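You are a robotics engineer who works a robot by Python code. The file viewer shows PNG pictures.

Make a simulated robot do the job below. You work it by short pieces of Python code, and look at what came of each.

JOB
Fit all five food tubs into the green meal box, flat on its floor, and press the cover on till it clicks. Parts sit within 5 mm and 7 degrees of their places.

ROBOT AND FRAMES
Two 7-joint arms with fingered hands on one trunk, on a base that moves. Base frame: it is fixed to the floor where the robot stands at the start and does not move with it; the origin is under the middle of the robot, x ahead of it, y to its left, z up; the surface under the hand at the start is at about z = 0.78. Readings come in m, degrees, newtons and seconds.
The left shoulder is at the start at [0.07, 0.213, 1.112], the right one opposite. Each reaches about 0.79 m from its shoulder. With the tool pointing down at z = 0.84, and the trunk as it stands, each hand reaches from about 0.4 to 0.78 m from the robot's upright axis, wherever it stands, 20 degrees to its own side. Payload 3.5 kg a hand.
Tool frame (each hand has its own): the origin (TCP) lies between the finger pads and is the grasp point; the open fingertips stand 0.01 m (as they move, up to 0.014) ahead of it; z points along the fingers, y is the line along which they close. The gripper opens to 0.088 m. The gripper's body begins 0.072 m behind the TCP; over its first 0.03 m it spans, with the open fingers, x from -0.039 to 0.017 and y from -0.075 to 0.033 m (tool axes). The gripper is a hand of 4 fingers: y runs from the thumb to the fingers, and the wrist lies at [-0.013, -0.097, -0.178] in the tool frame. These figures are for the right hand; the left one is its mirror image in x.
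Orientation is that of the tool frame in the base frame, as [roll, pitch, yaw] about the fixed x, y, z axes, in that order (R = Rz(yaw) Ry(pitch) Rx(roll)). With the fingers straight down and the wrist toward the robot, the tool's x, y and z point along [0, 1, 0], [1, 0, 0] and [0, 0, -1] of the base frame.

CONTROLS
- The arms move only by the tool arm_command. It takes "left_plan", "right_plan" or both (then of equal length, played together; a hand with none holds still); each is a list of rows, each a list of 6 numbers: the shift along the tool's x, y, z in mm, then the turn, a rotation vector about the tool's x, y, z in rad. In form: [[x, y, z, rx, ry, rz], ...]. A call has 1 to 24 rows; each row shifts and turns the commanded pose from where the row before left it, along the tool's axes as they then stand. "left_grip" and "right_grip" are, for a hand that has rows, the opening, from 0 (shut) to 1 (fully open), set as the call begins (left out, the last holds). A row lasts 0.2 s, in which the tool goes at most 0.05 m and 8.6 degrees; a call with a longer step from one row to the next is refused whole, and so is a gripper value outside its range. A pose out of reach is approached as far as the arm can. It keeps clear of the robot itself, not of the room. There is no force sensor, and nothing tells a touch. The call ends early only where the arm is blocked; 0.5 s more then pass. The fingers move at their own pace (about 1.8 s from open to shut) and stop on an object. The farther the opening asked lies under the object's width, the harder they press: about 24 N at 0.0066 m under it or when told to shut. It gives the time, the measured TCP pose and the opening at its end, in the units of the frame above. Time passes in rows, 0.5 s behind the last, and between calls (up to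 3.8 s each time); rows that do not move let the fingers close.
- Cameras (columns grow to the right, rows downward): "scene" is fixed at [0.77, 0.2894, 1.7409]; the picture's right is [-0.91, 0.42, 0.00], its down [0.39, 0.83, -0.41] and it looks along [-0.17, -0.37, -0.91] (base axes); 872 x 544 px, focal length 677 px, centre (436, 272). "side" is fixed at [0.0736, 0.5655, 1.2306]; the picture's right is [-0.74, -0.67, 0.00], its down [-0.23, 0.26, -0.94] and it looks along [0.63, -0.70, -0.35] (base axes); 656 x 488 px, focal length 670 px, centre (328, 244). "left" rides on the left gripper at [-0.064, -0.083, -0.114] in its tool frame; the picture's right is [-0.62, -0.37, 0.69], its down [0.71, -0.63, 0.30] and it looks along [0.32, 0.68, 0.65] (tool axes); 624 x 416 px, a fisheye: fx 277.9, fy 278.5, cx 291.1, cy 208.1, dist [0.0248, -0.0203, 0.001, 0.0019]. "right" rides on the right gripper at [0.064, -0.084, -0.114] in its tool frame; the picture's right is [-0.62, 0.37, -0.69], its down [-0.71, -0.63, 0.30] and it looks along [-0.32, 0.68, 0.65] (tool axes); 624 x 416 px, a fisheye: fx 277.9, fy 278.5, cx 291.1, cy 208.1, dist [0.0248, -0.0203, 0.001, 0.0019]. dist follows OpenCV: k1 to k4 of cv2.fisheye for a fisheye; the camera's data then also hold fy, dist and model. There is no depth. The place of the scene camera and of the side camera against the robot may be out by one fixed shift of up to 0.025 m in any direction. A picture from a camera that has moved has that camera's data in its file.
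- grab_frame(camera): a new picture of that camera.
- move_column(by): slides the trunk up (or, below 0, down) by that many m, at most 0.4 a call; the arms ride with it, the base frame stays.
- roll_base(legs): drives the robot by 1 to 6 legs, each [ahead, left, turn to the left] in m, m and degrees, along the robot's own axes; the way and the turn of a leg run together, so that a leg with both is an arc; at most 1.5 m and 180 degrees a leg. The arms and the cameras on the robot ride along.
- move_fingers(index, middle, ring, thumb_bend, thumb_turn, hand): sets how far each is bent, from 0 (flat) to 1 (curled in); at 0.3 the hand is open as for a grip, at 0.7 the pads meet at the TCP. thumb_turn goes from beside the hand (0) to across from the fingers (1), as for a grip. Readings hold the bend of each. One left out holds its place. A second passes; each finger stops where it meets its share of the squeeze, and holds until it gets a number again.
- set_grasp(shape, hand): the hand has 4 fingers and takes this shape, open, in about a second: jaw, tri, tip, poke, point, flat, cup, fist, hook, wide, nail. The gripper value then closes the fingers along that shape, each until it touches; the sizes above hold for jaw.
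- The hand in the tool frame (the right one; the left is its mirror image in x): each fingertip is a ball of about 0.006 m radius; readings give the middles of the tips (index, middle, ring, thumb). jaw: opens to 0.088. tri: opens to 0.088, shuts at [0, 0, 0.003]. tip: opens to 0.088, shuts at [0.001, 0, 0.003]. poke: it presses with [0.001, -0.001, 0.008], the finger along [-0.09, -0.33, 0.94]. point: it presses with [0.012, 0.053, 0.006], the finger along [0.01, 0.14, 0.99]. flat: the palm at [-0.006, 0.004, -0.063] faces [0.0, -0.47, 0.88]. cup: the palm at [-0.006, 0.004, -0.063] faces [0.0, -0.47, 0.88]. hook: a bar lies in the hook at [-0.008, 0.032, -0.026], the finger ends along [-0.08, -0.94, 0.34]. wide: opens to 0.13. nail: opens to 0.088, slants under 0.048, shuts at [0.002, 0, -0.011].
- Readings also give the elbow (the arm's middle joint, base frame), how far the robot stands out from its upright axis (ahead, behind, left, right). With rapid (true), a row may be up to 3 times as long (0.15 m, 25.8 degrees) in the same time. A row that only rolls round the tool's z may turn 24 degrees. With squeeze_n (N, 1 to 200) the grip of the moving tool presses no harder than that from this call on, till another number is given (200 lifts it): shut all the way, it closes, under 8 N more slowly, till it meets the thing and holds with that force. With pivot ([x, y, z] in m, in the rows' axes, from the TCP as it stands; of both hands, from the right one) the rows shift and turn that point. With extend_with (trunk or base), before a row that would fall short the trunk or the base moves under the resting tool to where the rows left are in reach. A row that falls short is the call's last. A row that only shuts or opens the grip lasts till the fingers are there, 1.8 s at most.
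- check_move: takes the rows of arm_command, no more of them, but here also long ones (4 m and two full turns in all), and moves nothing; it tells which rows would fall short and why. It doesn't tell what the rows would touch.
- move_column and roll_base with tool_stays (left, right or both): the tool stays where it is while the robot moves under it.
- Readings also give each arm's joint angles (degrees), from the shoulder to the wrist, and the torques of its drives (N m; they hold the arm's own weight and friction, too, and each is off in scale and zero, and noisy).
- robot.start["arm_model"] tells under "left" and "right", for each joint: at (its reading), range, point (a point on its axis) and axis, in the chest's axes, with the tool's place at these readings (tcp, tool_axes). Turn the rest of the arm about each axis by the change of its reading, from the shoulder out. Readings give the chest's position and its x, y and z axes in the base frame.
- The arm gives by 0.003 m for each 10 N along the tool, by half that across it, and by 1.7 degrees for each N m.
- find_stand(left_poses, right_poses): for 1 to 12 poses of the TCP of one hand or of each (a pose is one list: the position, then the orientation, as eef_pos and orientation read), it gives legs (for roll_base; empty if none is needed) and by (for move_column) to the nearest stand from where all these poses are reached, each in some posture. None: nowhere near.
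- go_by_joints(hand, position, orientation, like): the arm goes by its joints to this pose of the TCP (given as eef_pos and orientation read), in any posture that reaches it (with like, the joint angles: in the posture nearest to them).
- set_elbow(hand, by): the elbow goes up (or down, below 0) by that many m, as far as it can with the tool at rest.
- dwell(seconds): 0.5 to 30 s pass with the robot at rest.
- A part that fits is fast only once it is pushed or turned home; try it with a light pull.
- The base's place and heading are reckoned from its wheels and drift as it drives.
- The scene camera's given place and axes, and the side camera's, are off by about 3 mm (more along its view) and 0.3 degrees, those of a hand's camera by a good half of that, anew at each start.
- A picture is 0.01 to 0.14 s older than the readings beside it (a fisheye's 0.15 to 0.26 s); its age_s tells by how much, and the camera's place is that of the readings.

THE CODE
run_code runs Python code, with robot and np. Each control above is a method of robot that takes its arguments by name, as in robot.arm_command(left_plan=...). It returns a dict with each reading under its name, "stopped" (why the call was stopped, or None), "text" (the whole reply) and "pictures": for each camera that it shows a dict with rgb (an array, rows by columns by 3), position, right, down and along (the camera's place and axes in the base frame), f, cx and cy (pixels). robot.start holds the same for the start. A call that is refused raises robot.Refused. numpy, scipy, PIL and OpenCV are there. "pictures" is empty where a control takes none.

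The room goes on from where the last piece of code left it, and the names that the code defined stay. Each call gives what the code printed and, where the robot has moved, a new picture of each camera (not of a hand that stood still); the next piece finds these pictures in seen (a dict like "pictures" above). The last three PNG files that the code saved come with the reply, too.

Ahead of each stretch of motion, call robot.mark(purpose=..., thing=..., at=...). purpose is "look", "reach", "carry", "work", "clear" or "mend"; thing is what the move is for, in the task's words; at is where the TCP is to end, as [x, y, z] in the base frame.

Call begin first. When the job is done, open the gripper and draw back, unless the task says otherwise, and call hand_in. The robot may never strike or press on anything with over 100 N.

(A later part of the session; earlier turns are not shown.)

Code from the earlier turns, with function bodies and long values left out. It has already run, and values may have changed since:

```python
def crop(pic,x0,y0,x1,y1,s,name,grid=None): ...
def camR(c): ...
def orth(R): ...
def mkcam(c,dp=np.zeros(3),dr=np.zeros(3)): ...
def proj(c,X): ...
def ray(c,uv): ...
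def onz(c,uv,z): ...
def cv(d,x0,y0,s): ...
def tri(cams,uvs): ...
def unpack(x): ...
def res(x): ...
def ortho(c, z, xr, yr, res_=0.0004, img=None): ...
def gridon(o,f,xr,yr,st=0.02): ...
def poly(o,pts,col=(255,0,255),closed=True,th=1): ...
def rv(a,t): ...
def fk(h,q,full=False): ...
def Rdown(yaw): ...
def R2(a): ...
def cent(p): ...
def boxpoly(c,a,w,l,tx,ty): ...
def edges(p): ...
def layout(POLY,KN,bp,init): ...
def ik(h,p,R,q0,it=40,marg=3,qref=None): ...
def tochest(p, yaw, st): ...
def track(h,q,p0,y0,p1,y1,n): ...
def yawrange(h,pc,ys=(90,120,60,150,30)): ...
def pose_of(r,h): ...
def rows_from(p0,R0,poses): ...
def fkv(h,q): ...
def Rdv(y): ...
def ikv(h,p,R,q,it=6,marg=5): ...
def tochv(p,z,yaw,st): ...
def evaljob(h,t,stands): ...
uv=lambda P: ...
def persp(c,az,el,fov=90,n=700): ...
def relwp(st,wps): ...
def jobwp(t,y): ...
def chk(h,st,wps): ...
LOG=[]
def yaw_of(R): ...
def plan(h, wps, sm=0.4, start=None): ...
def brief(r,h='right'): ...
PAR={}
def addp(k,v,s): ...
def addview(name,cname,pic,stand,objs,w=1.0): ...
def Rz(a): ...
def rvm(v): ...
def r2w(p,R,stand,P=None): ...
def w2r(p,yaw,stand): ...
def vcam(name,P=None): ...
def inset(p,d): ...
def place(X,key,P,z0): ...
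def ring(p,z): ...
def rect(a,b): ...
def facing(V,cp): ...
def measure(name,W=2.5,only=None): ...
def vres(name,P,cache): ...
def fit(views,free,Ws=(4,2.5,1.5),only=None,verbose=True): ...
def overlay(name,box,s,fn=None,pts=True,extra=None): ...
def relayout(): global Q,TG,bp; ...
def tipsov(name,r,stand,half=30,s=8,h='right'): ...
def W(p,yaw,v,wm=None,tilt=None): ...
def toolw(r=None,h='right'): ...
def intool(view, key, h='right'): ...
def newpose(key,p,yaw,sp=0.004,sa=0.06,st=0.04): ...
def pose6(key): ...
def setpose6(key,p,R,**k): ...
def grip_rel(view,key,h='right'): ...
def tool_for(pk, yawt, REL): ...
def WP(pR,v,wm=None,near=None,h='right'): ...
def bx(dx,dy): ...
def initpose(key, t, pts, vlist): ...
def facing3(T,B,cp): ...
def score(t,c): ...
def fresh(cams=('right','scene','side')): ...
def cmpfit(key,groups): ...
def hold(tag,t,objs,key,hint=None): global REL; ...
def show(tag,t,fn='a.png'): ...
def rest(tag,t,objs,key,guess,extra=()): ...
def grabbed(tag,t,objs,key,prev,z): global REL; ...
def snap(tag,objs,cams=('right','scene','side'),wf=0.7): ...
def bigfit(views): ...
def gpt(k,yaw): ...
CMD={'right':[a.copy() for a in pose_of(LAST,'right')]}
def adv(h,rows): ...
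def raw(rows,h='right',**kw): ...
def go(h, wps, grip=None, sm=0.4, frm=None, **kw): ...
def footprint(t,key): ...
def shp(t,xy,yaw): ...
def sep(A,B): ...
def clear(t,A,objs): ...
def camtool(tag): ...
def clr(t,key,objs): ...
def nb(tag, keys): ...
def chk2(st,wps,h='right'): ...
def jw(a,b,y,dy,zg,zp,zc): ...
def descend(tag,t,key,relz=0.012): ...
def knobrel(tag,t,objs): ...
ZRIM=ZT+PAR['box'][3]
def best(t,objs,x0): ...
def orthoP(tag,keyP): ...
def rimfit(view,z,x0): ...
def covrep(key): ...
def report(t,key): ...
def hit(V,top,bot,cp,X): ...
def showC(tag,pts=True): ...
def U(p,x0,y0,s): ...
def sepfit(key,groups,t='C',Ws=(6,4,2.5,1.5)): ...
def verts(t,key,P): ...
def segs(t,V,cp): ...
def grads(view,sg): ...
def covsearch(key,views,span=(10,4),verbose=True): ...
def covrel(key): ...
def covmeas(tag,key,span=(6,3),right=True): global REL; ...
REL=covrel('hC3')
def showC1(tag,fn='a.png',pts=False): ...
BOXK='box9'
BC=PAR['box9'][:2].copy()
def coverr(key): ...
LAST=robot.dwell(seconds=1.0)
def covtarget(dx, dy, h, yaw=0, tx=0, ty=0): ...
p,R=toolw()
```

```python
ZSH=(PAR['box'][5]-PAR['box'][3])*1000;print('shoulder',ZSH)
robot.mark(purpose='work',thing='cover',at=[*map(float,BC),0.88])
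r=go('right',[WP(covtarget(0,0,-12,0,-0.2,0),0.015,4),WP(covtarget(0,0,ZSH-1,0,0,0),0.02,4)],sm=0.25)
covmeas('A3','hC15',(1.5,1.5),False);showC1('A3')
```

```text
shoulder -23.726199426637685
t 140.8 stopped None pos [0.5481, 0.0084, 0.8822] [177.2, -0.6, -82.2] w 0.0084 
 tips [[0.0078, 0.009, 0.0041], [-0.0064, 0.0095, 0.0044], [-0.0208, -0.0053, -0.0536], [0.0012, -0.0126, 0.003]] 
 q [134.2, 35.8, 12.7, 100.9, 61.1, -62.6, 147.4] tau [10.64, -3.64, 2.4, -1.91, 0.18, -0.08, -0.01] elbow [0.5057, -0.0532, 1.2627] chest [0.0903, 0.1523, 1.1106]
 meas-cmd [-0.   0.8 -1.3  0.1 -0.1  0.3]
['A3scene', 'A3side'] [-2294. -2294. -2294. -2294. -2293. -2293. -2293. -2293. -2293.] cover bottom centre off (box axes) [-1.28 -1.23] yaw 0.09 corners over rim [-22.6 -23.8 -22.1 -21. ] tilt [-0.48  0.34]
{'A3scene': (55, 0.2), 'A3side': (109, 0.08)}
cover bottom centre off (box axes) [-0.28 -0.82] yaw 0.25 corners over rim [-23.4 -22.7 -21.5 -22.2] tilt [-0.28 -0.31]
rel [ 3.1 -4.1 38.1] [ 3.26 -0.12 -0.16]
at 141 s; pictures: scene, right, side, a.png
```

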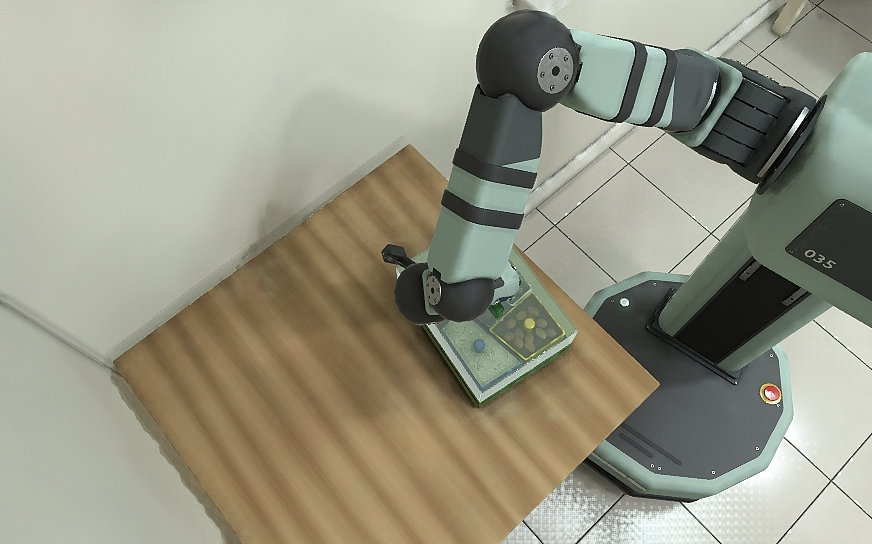

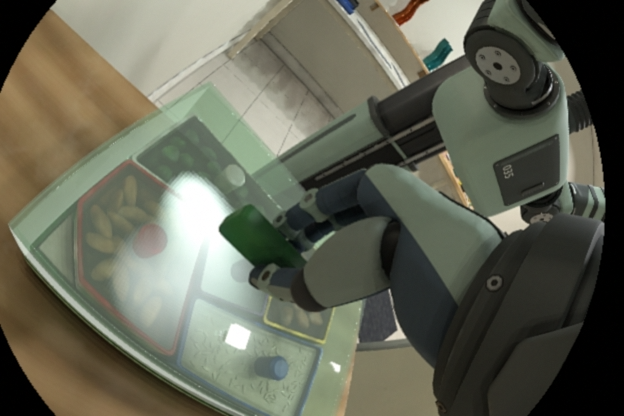

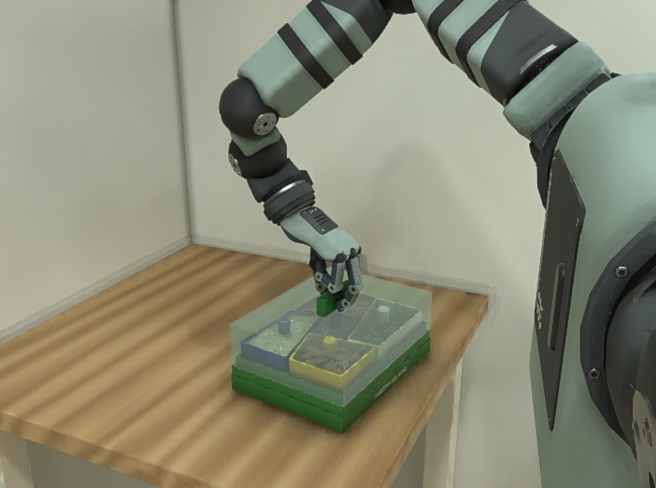

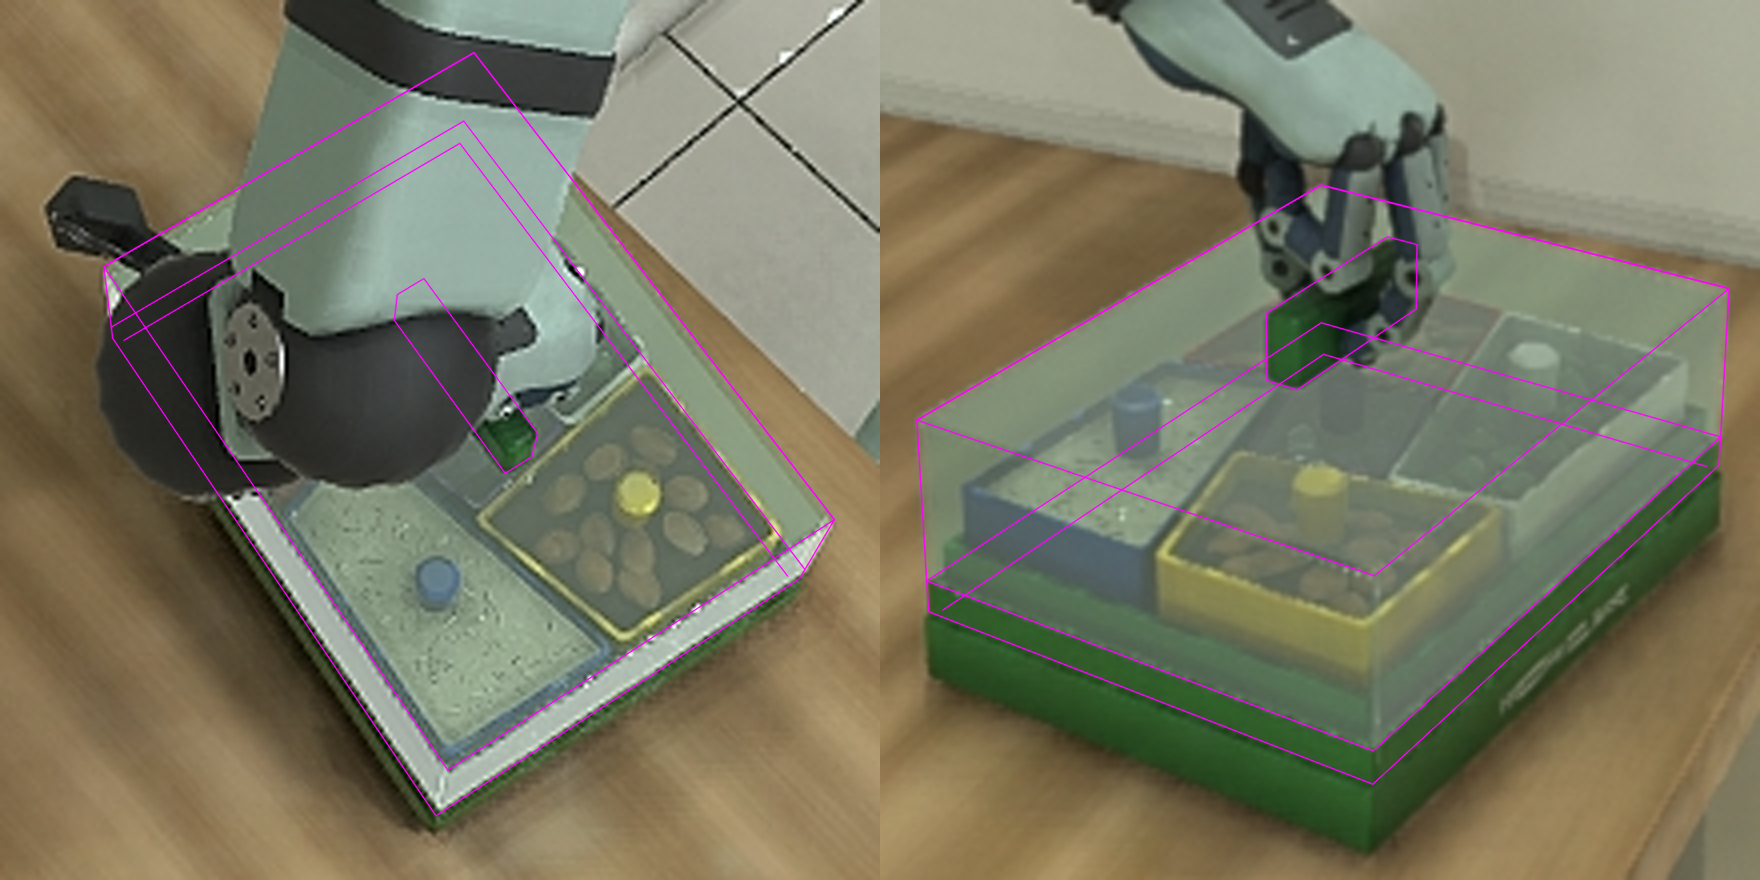

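```python
from PIL import Image
P_={c:robot.grab_frame(camera=c)['pictures'][c] for c in ('scene','side','right')}
for c in P_: Image.fromarray(np.asarray(P_[c]['rgb']).astype(np.uint8)).resize((P_[c]['rgb'].shape[1]*2,P_[c]['rgb'].shape[0]*2),Image.LANCZOS).save(c+'_n.png')
```

```text
at 141 s; pictures: scene_n.png, side_n.png, right_n.png
```

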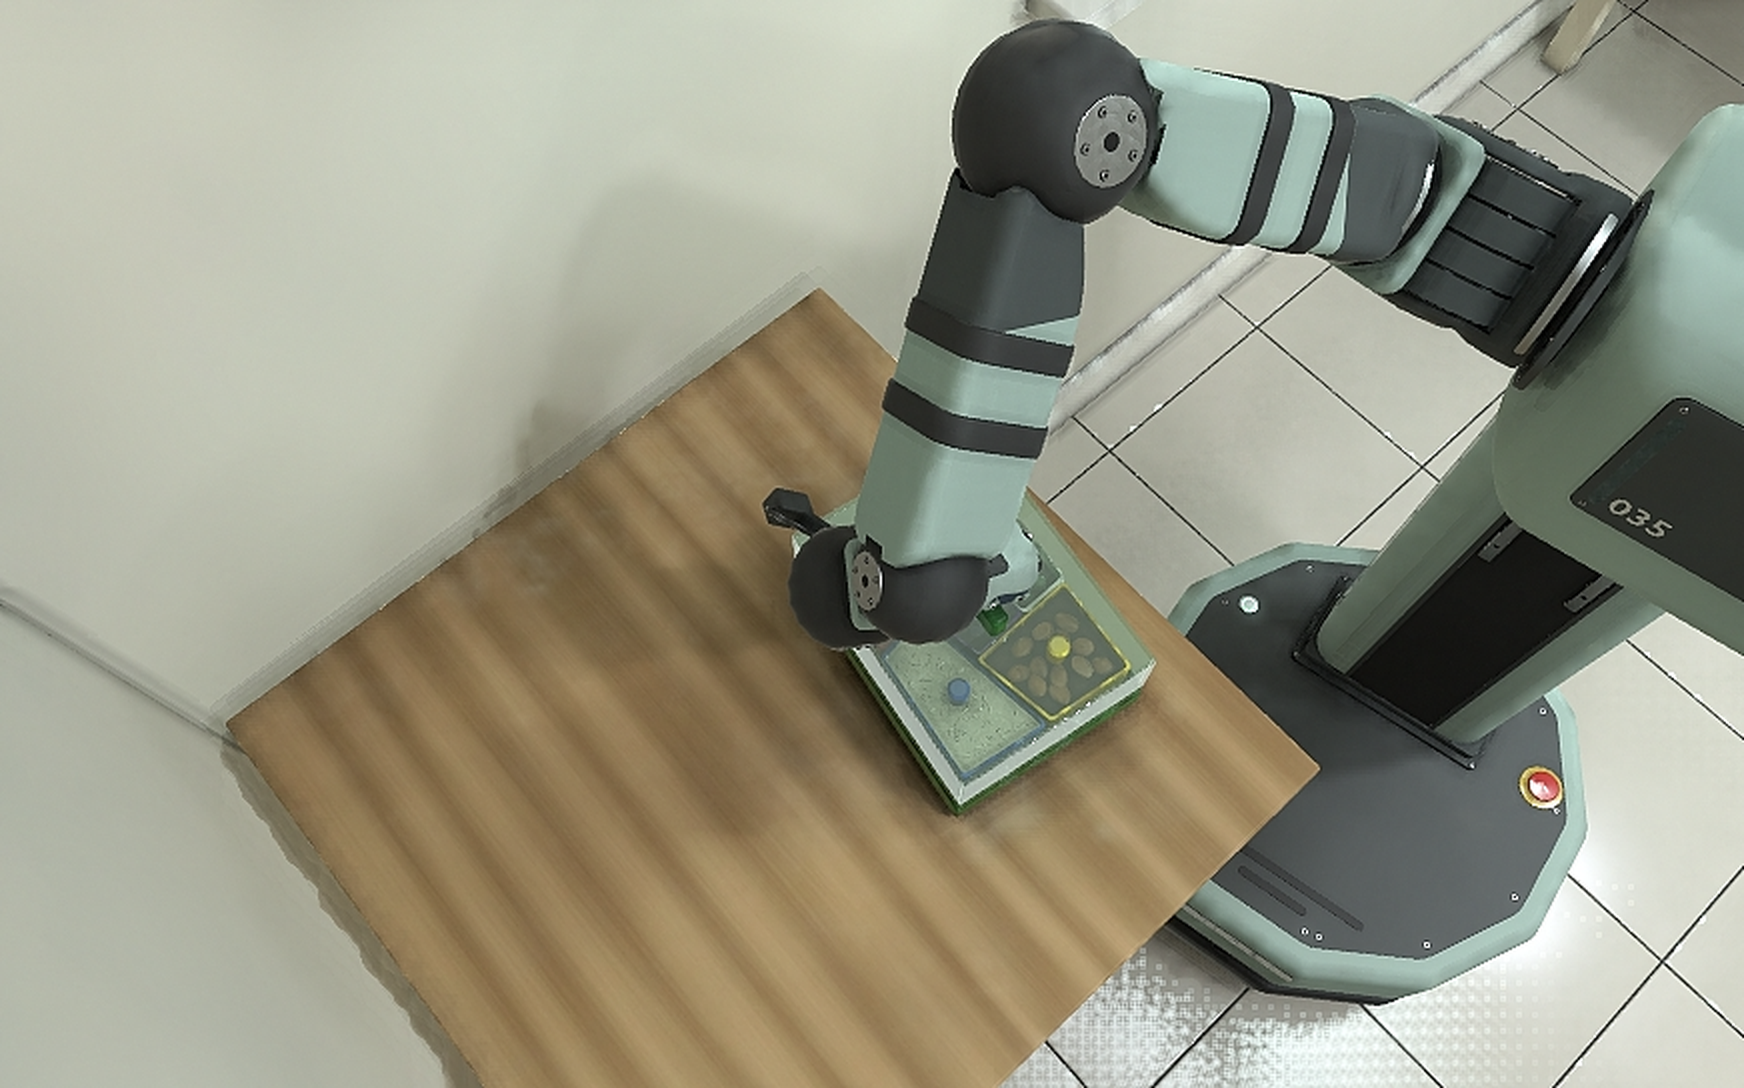

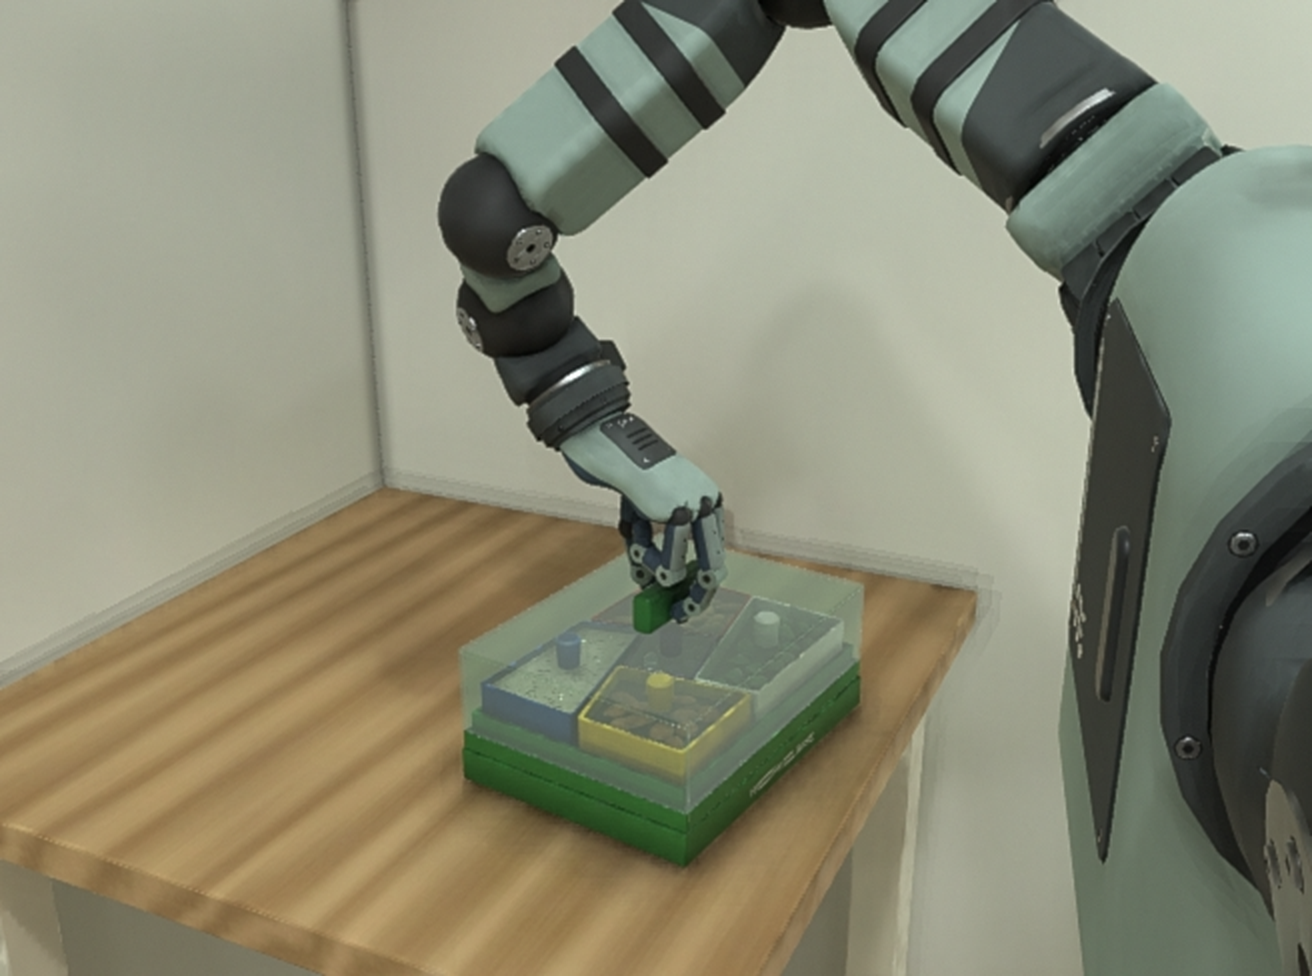

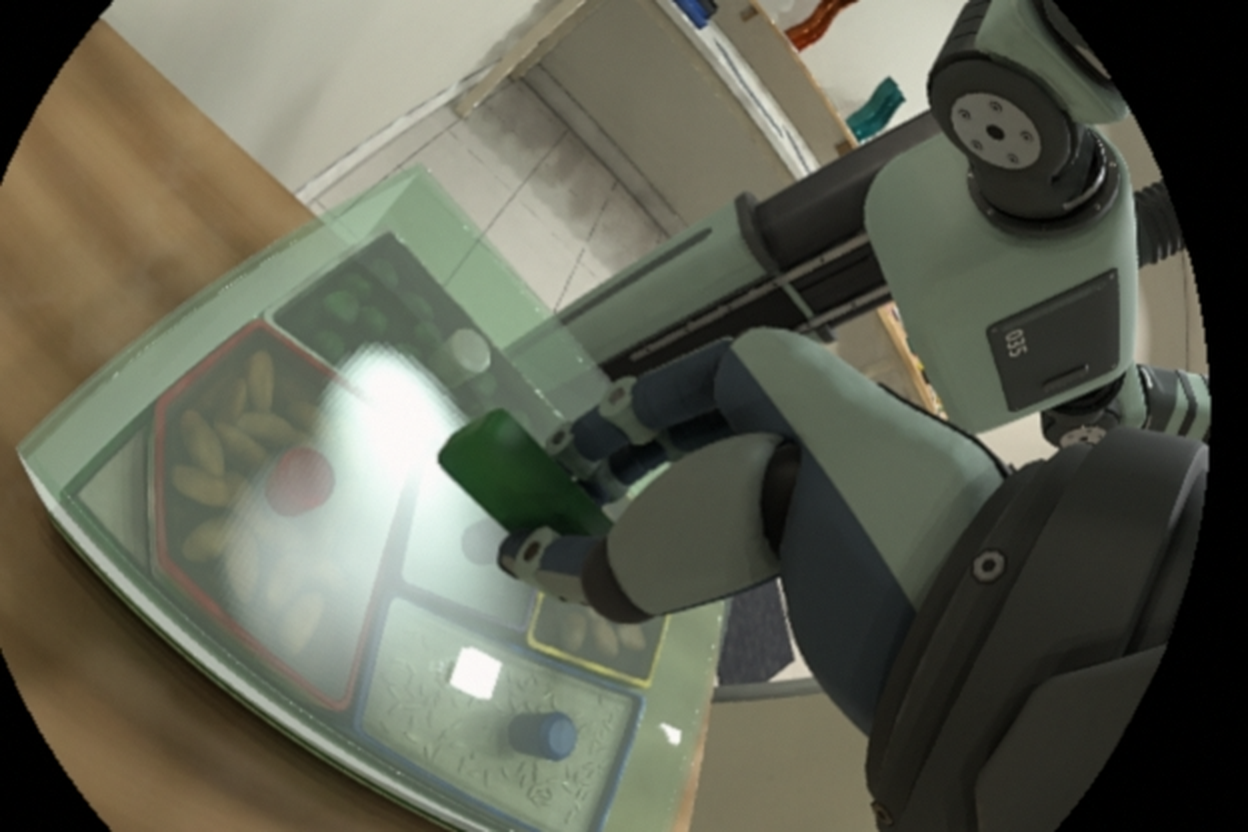

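```python
fresh()
REF={c:np.mean([np.asarray(robot.grab_frame(camera=c)['pictures'][c]['rgb']).astype(float) for i in range(4)],0) for c in ('side','scene')}
crop(REF['side'].astype(np.uint8),220,260,445,440,6,'a.png',20)
print(CMD['right'][0], toolw()[0], ZRIM, ZSH)
```

```text
[0.5481 0.0076 0.8835] [0.5485 0.009  0.8822] 0.8264747074463287 -23.726199426637685
at 141 s; pictures: a.png
```

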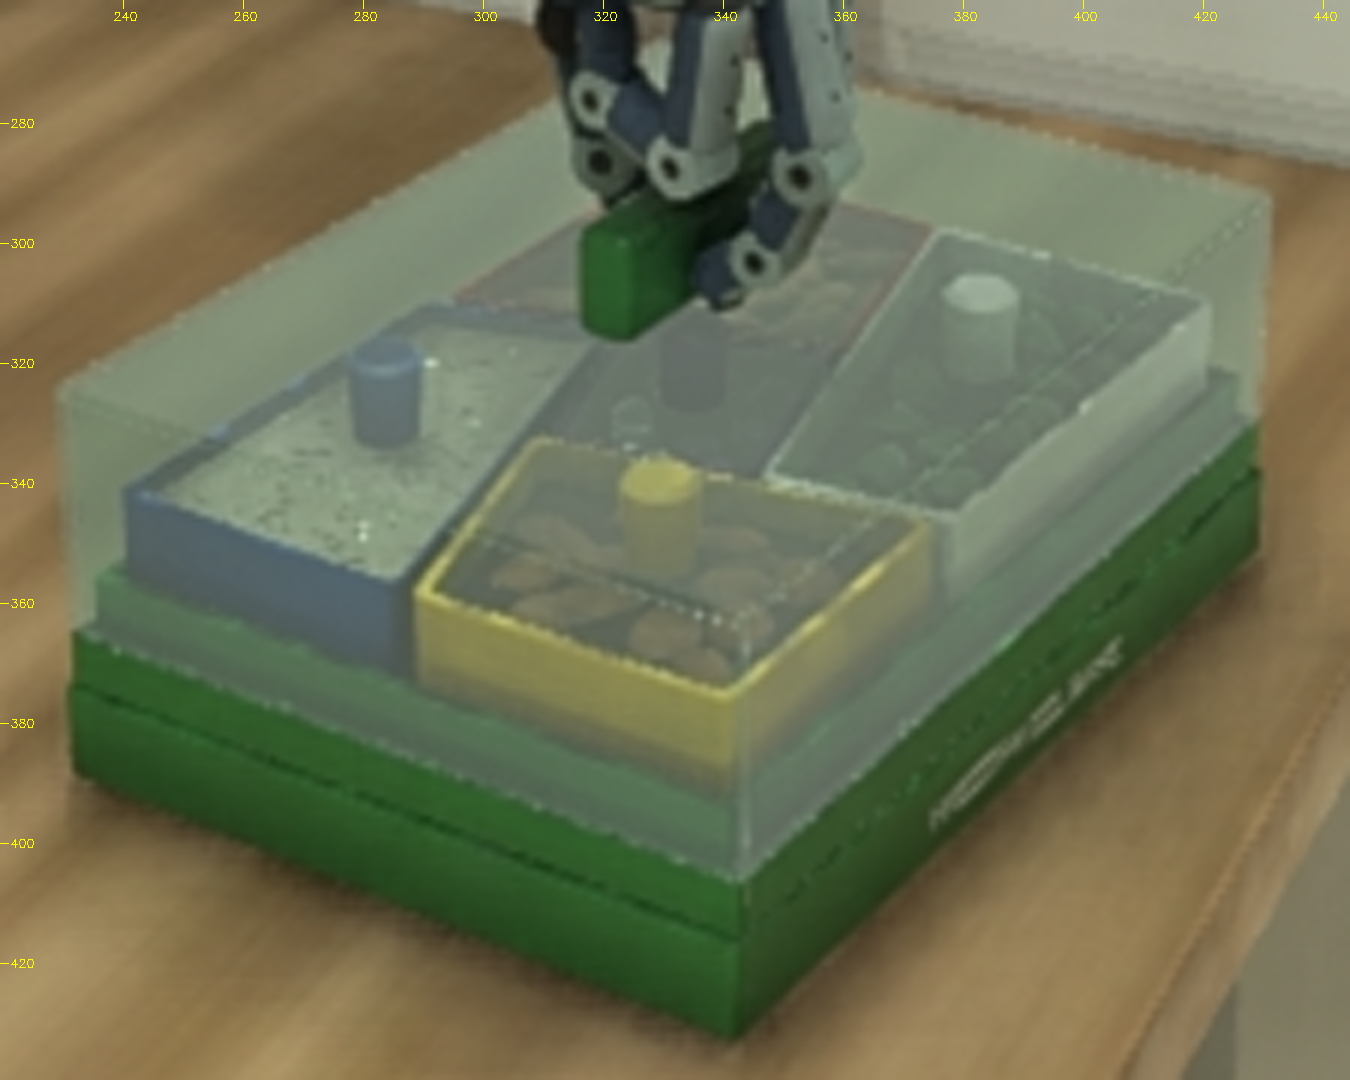

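```python
def vert(steps,**kw):
    R=CMD['right'][1]
    rows=[list(R.T@np.array([0,0,s]))+[0,0,0] for s in steps]
    r=raw(rows,**kw);print(r['right_joint torques'],r['right_fingertips'],r['right_gripper_width'],r['stopped']);return r
robot.mark(purpose='work',thing='cover',at=[0.548,0.008,0.875])
vert([-3,-3,-2.5,-2,-1.5,0])
covmeas('A4','hC16',(1.5,1.5),False)
def avg(c,n=4): return np.mean([np.asarray(robot.grab_frame(camera=c)['pictures'][c]['rgb']).astype(float) for i in range(n)],0)
S1=avg('side');crop(S1.astype(np.uint8),220,260,445,440,6,'a.png',20);
```

```text
t 142.2 stopped None pos [0.5488, 0.0083, 0.8809] [177.8, -0.8, -82.7] w 0.0096 
 tips [[0.0071, 0.0077, 0.0037], [-0.0078, 0.0087, 0.0033], [-0.0214, -0.0039, -0.0556], [0.0006, -0.013, 0.0025]] 
 q [133.6, 35.9, 13.0, 100.4, 61.0, -62.2, 147.9] tau [2.7, -1.82, 1.47, 0.06, -1.98, 1.26, -0.45] elbow [0.5023, -0.054, 1.2583] chest [0.0871, 0.1514, 1.1114]
 meas-cmd [ 0.7  0.7  9.4  0.  -0.7 -0.2]
[2.7, -1.82, 1.47, 0.06, -1.98, 1.26, -0.45] [[0.0071, 0.0077, 0.0037], [-0.0078, 0.0087, 0.0033], [-0.0214, -0.0039, -0.0556], [0.0006, -0.013, 0.0025]] 0.0096 None
['A4scene', 'A4side'] [-2314. -2314. -2314. -2314. -2313. -2313. -2313. -2312. -2312.] cover bottom centre off (box axes) [-1.01 -1.06] yaw 0.13 corners over rim [-22.9 -23.2 -21.9 -21.7] tilt [-0.34  0.04]
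{'A4scene': (56, 0.19), 'A4side': (112, 0.09)}
cover bottom centre off (box axes) [-0.34 -0.91] yaw 0.27 corners over rim [-23.4 -22.8 -21.7 -22.3] tilt [-0.27 -0.26]
rel [ 2.9 -3.  36.9] [ 2.61 -0.33 -0.68]
at 142 s; pictures: scene, side, a.png
```

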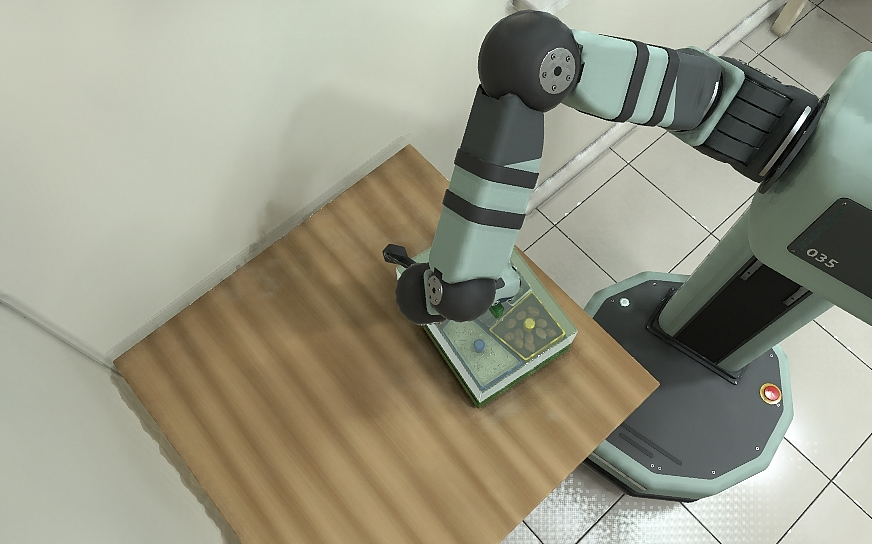

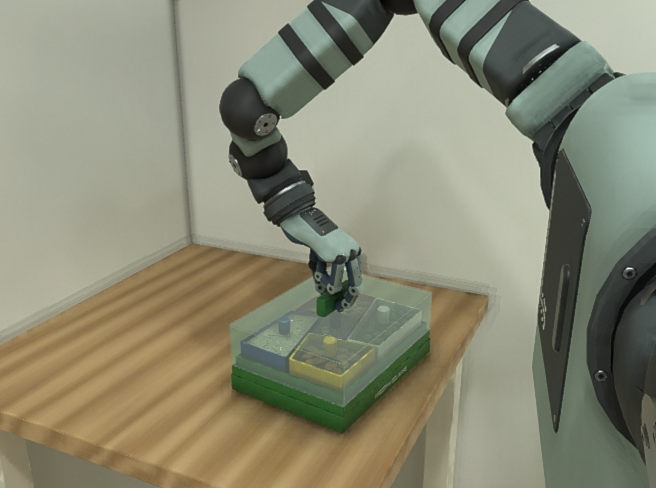

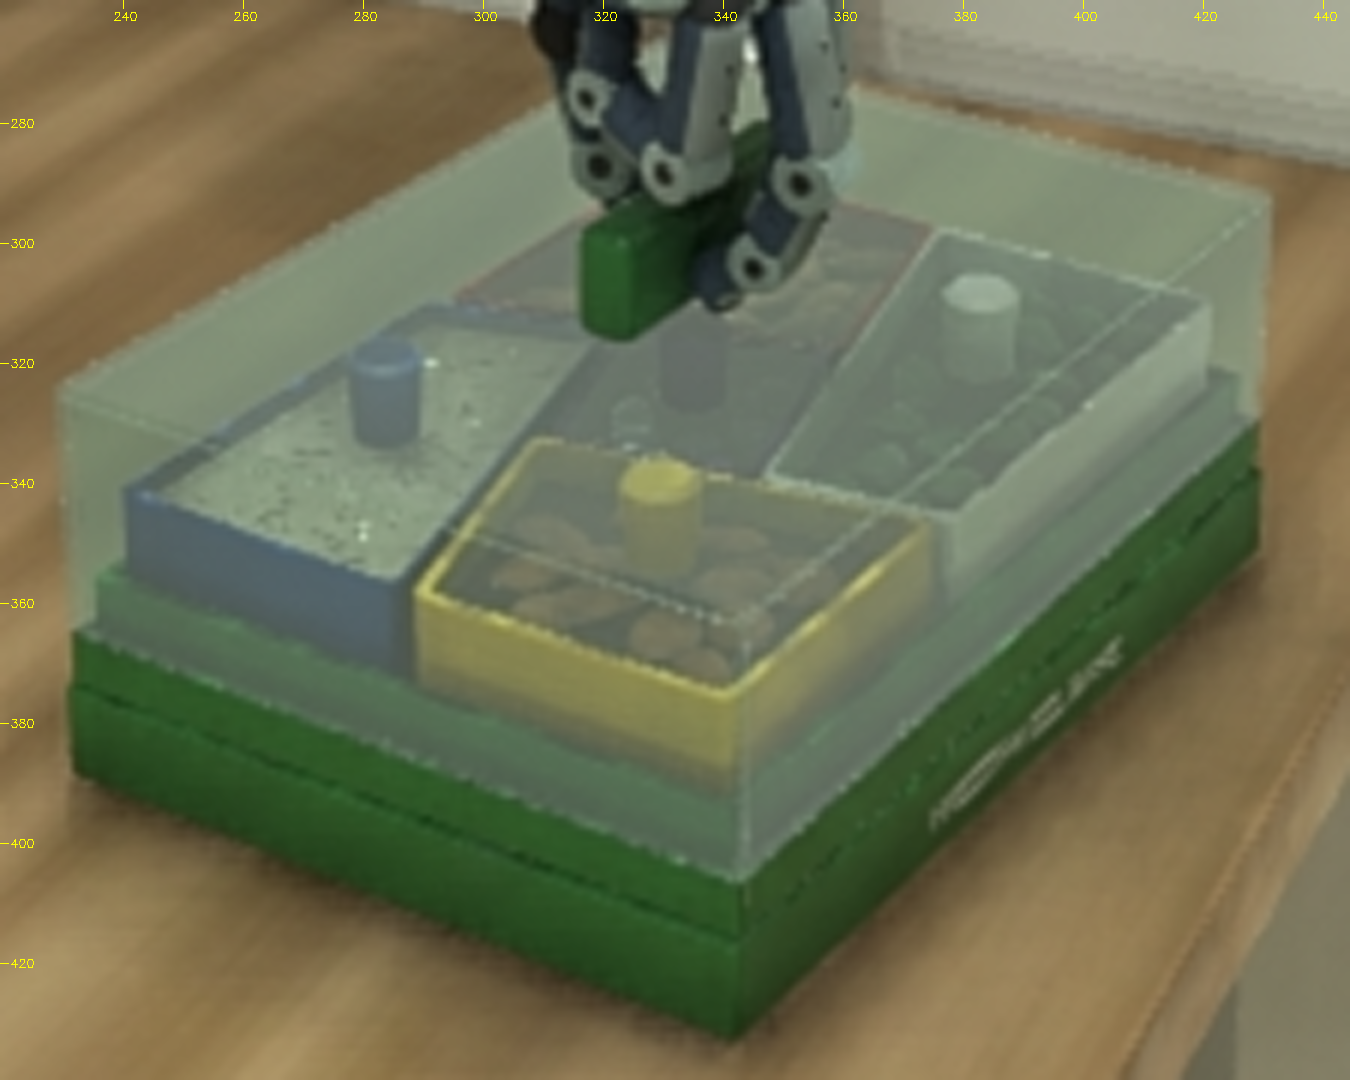

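```python
AM=robot.start['arm_model']['right'];print({k:(v if k!='joints' else v[:2]) for k,v in AM.items()} if isinstance(AM,dict) else AM)
d=np.abs(S1-REF['side']).sum(2);crop(np.clip(np.dstack([d]*3)*3,0,255).astype(np.uint8),220,260,445,440,5,'a.png',20);
```

```text
{'at': [162.16, 25.87, 33.15, 103.83, 45.06, -21.78, -19.22], 'range': [[-66.0, 170.0], [-23.0, 147.0], [-147.0, 147.0], [2.0, 144.0], [-84.0, 84.0], [-115.0, 115.0], [-172.0, 172.0]], 'point': [[0.0671, -0.1454, 0.0003], [0.0671, -0.2129, 0.0003], [0.0913, -0.2516, 0.0762], [0.173, -0.3275, 0.2525], [0.3594, -0.2073, 0.2251], [0.4202, -0.2162, 0.187], [0.4535, -0.2161, 0.1432]], 'axis': [[0.0, -1.0, 0.0], [0.9527, 0.0, -0.3039], [0.2735, -0.4363, 0.8572], [-0.4099, 0.7533, 0.5142], [-0.4735, 0.3061, -0.8259], [-0.2623, -0.9441, -0.1995], [0.6051, 0.0002, -0.7961]], 'slides': [False, False, False, False, False, False, False], 'tcp': [0.5178, -0.2035, 0.0096], 'tool_axes': [[0.0002, 1.0, 0.0004], [1.0, -0.0002, 0.0041], [0.0041, 0.0004, -1.0]]}
at 142 s; pictures: a.png
```

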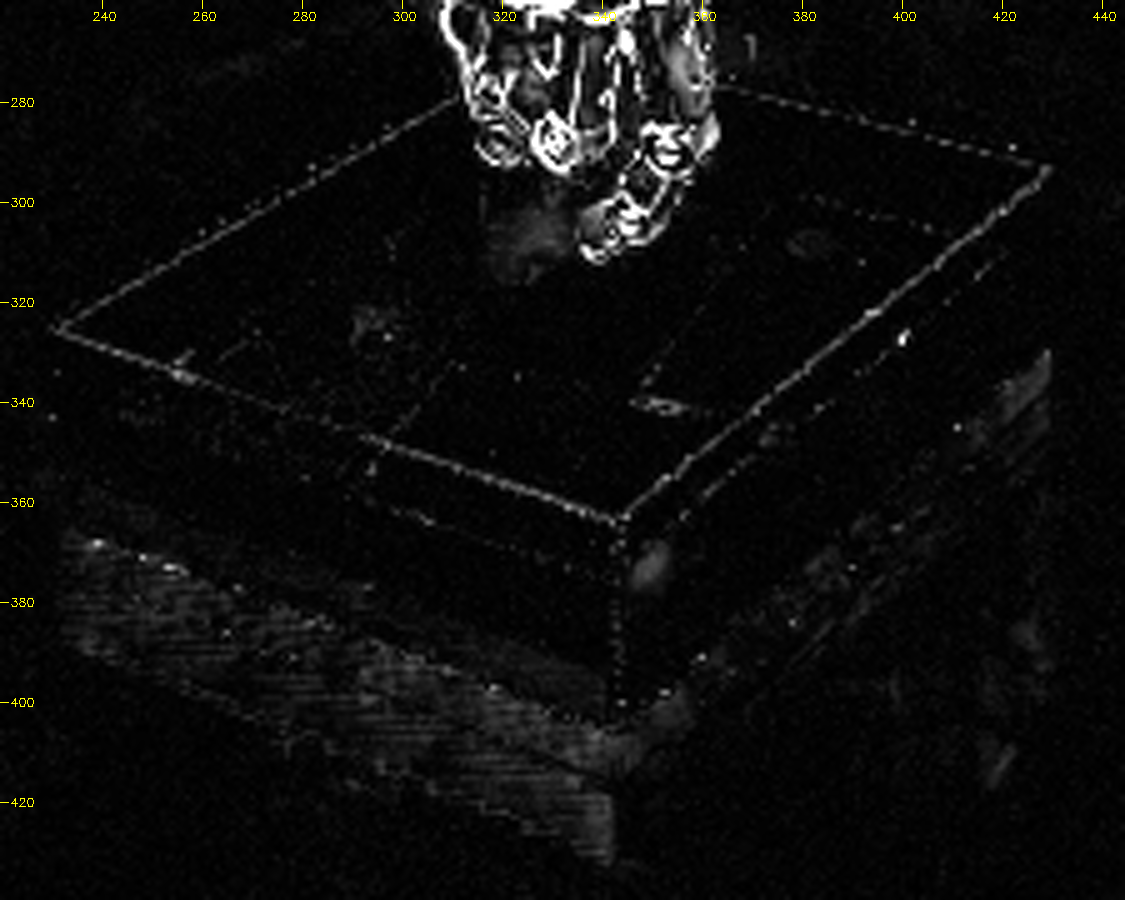

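```python
def jac(r):
    q=np.radians(np.array(r['right_joint angles'])-np.array(AM['at']))
    R=np.eye(3);t=np.zeros(3);ps=[];ax=[]
    for i in range(7):
        p=R@np.array(AM['point'][i])+t;a=R@np.array(AM['axis'][i]);ps.append(p);ax.append(a)
        Q=rvm(a/np.linalg.norm(a)*q[i]);R=Q@R;t=Q@(t-p)+p
    tcp=R@np.array(AM['tcp'])+t;C=np.array(r['chest axes']).T
    return np.array([C@np.cross(ax[i],tcp-ps[i]) for i in range(7)]),C@tcp+np.array(r['chest position'])
for r in LOG[-9:]:
    J,tc=jac(r);print(r['time'],r['right_eef_pos'],r['right_joint torques'])
print(J.round(3),tc)
TAU0=np.array(LOG[-2]['right_joint torques'])
def force(r):
    J,_=jac(r);dt=np.array(r['right_joint torques'])-TAU0
    print('F(3d)',np.linalg.lstsq(J,dt,rcond=None)[0].round(1),'Fz only',(J[:,2]@dt/(J[:,2]@J[:,2])).round(1))
force(LAST)
```

```text
128.0 [0.5498, 0.0085, 0.9056] [8.05, -3.88, 1.66, -1.94, -0.46, 0.44, -0.19]
129.7 [0.5503, 0.0077, 0.9072] [12.35, -3.98, 2.82, -2.14, 0.54, -0.47, 0.02]
131.0 [0.549, 0.0113, 0.9087] [11.77, -4.38, 2.67, -1.98, 0.6, -0.49, -0.04]
132.4 [0.5485, 0.008, 0.9092] [11.67, -4.99, 2.24, -2.72, 0.57, -0.58, -0.07]
135.6 [0.5515, 0.0149, 0.9076] [11.91, -4.94, 2.67, -2.57, 0.53, -0.46, 0.01]
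137.5 [0.5508, 0.0099, 0.9061] [11.36, -4.52, 2.37, -2.49, 0.35, -0.24, 0.02]
139.0 [0.5496, 0.0093, 0.8994] [11.79, -4.3, 2.74, -2.57, 0.45, -0.43, 0.02]
140.8 [0.5481, 0.0084, 0.8822] [10.64, -3.64, 2.4, -1.91, 0.18, -0.08, -0.01]
142.2 [0.5488, 0.0083, 0.8809] [2.7, -1.82, 1.47, 0.06, -1.98, 1.26, -0.45]
[[ 0.201  0.111  0.265]
 [-0.07  -0.076 -0.094]
 [ 0.047  0.349  0.076]
 [-0.342 -0.034 -0.047]
 [-0.057 -0.174  0.063]
 [ 0.164 -0.087 -0.081]
 [-0.006 -0.031  0.008]] [0.5466 0.0068 0.8825]
F(3d) [ -2.7   3.9 -28.2] Fz only -27.5
at 142 s; pictures: none, as the robot has not moved
```

```python
vert([-2,-2,0]);force(LAST)
covmeas('A5','hC17',(1.5,1.5),False)
S2=avg('side');crop(S2.astype(np.uint8),220,260,445,440,6,'a.png',20);
```

```text
t 143.3 stopped None pos [0.5483, 0.009, 0.881] [178.0, -1.0, -82.7] w 0.01 
 tips [[0.008, 0.009, 0.0038], [-0.0059, 0.0096, 0.0036], [-0.0214, -0.0039, -0.0556], [0.0006, -0.013, 0.0025]] 
 q [133.3, 35.8, 13.1, 100.2, 61.0, -62.1, 148.0] tau [0.45, -1.16, 1.07, 0.5, -2.81, 1.62, -0.58] elbow [0.5032, -0.055, 1.2596] chest [0.0874, 0.1523, 1.1114]
 meas-cmd [ 0.2  1.4 13.5 -0.2 -0.9 -0.2]
[0.45, -1.16, 1.07, 0.5, -2.81, 1.62, -0.58] [[0.008, 0.009, 0.0038], [-0.0059, 0.0096, 0.0036], [-0.0214, -0.0039, -0.0556], [0.0006, -0.013, 0.0025]] 0.01 None
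F(3d) [ -3.1   4.9 -36.7] Fz only -35.7
['A5scene', 'A5side'] [-2311. -2311. -2311. -2311. -2311. -2310. -2310. -2310. -2310.] cover bottom centre off (box axes) [-1.02 -1.02] yaw 0.16 corners over rim [-22.8 -23.3 -21.8 -21.3] tilt [-0.41  0.13]
{'A5scene': (56, 0.21), 'A5side': (111, 0.07)}
cover bottom centre off (box axes) [-0.42 -0.79] yaw 0.26 corners over rim [-23.5 -22.7 -21.4 -22.2] tilt [-0.3  -0.33]
rel [ 3.3 -3.1 36.9] [ 2.49 -0.5  -0.66]
at 143 s; pictures: scene, side, a.png
```

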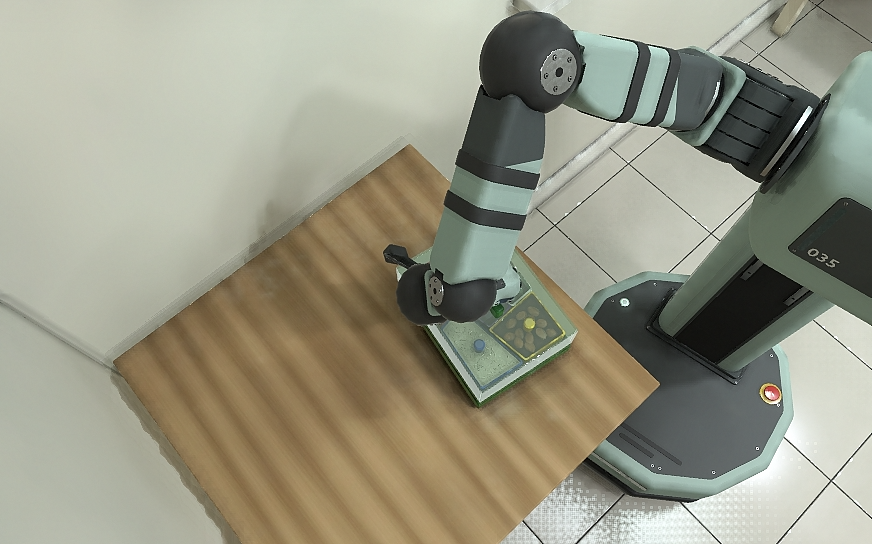

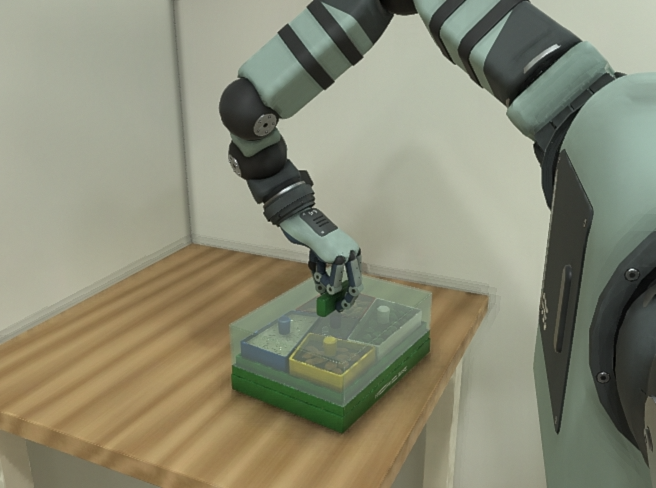

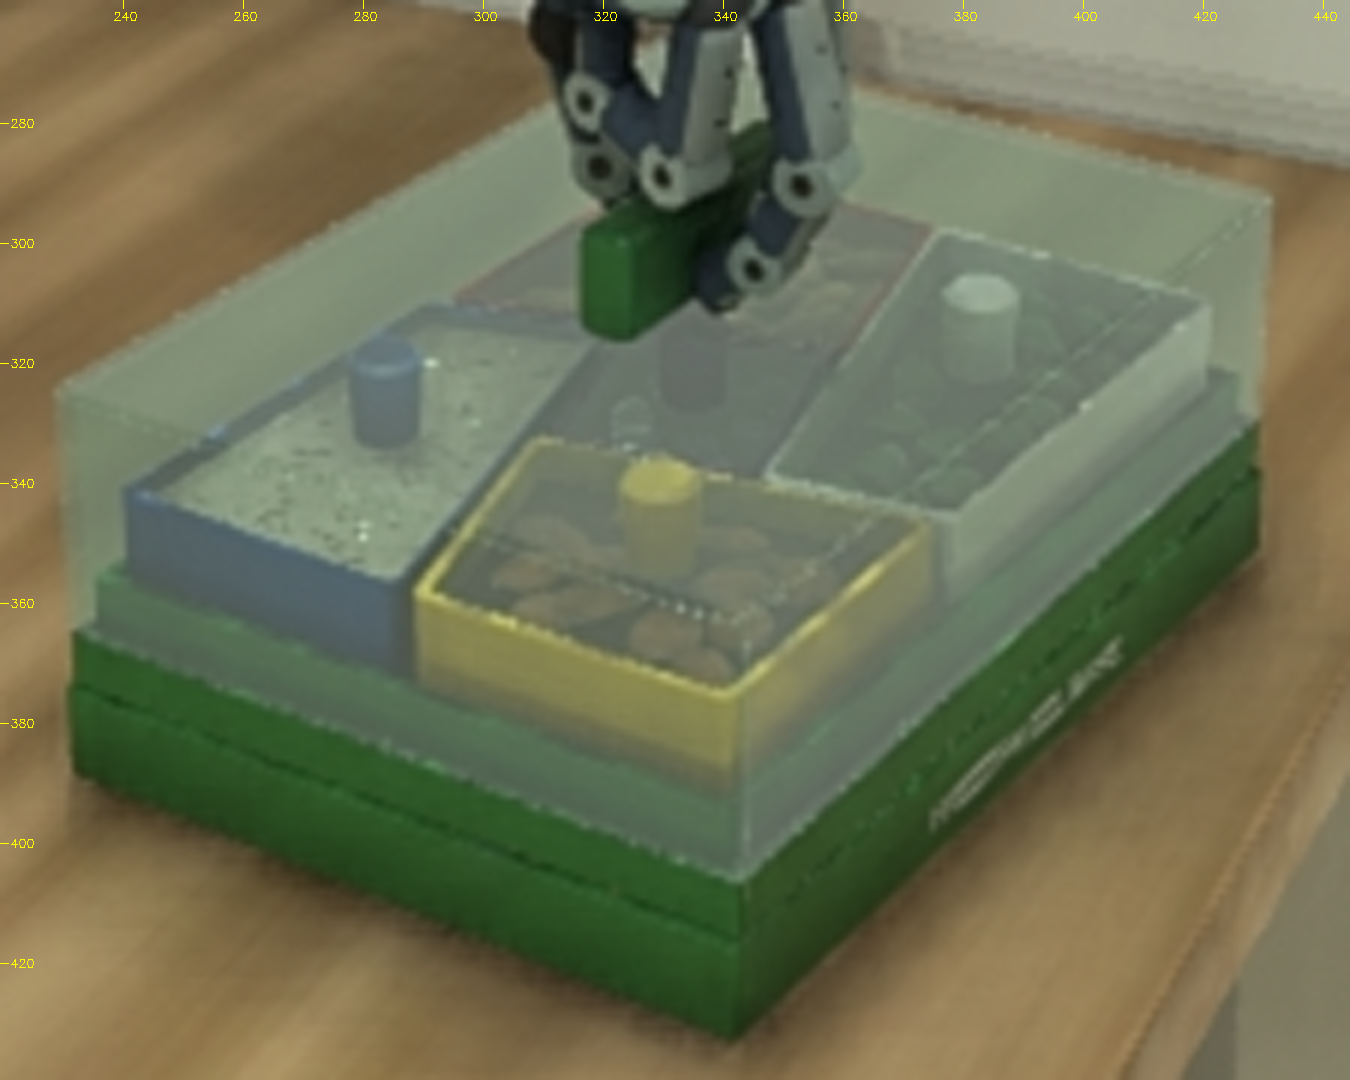

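```python
robot.mark(purpose='work',thing='cover',at=[0.548,0.008,0.886])
vert([5,5,5,3.5,2,0]);force(LAST)
covmeas('A6','hC18',(1.5,1.5),False)
S3=avg('side');crop(S3.astype(np.uint8),220,260,445,440,6,'a.png',20)
d=np.abs(S3-S2).sum(2);crop(np.clip(np.dstack([d]*3)*3,0,255).astype(np.uint8),220,260,445,440,5,'b.png',20);
```

```text
t 145.0 stopped None pos [0.5488, 0.0076, 0.8858] [177.1, -0.5, -82.5] w 0.0066 
 tips [[0.008, 0.009, 0.0038], [-0.007, 0.0092, 0.0046], [-0.0214, -0.0039, -0.0556], [0.0004, -0.013, 0.0028]] 
 q [134.7, 35.6, 12.4, 100.8, 61.6, -63.3, 146.9] tau [11.64, -5.25, 2.87, -2.61, 0.47, -0.52, -0.04] elbow [0.5029, -0.0544, 1.2611] chest [0.0901, 0.151, 1.1104]
 meas-cmd [ 0.7 -0.  -2.2  0.2  0.   0. ]
[11.64, -5.25, 2.87, -2.61, 0.47, -0.52, -0.04] [[0.008, 0.009, 0.0038], [-0.007, 0.0092, 0.0046], [-0.0214, -0.0039, -0.0556], [0.0004, -0.013, 0.0028]] 0.0066 None
F(3d) [0.9 0.4 4.7] Fz only 5.6
['A6scene', 'A6side'] [-2423. -2422. -2422. -2422. -2422. -2422. -2421. -2421. -2421.] cover bottom centre off (box axes) [-1.5  -0.64] yaw 0.16 corners over rim [-17.4 -19.7 -21.9 -19.6] tilt [0.47 0.89]
{'A6scene': (56, 0.22), 'A6side': (115, 0.12)}
cover bottom centre off (box axes) [-0.61 -0.57] yaw 0.34 corners over rim [-18.1 -18.9 -21.  -20.2] tilt [0.51 0.35]
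rel [ 2.6 -3.7 38.7] [ 2.81 -0.89 -0.57]
at 145 s; pictures: scene, right, side, a.png, b.png
```

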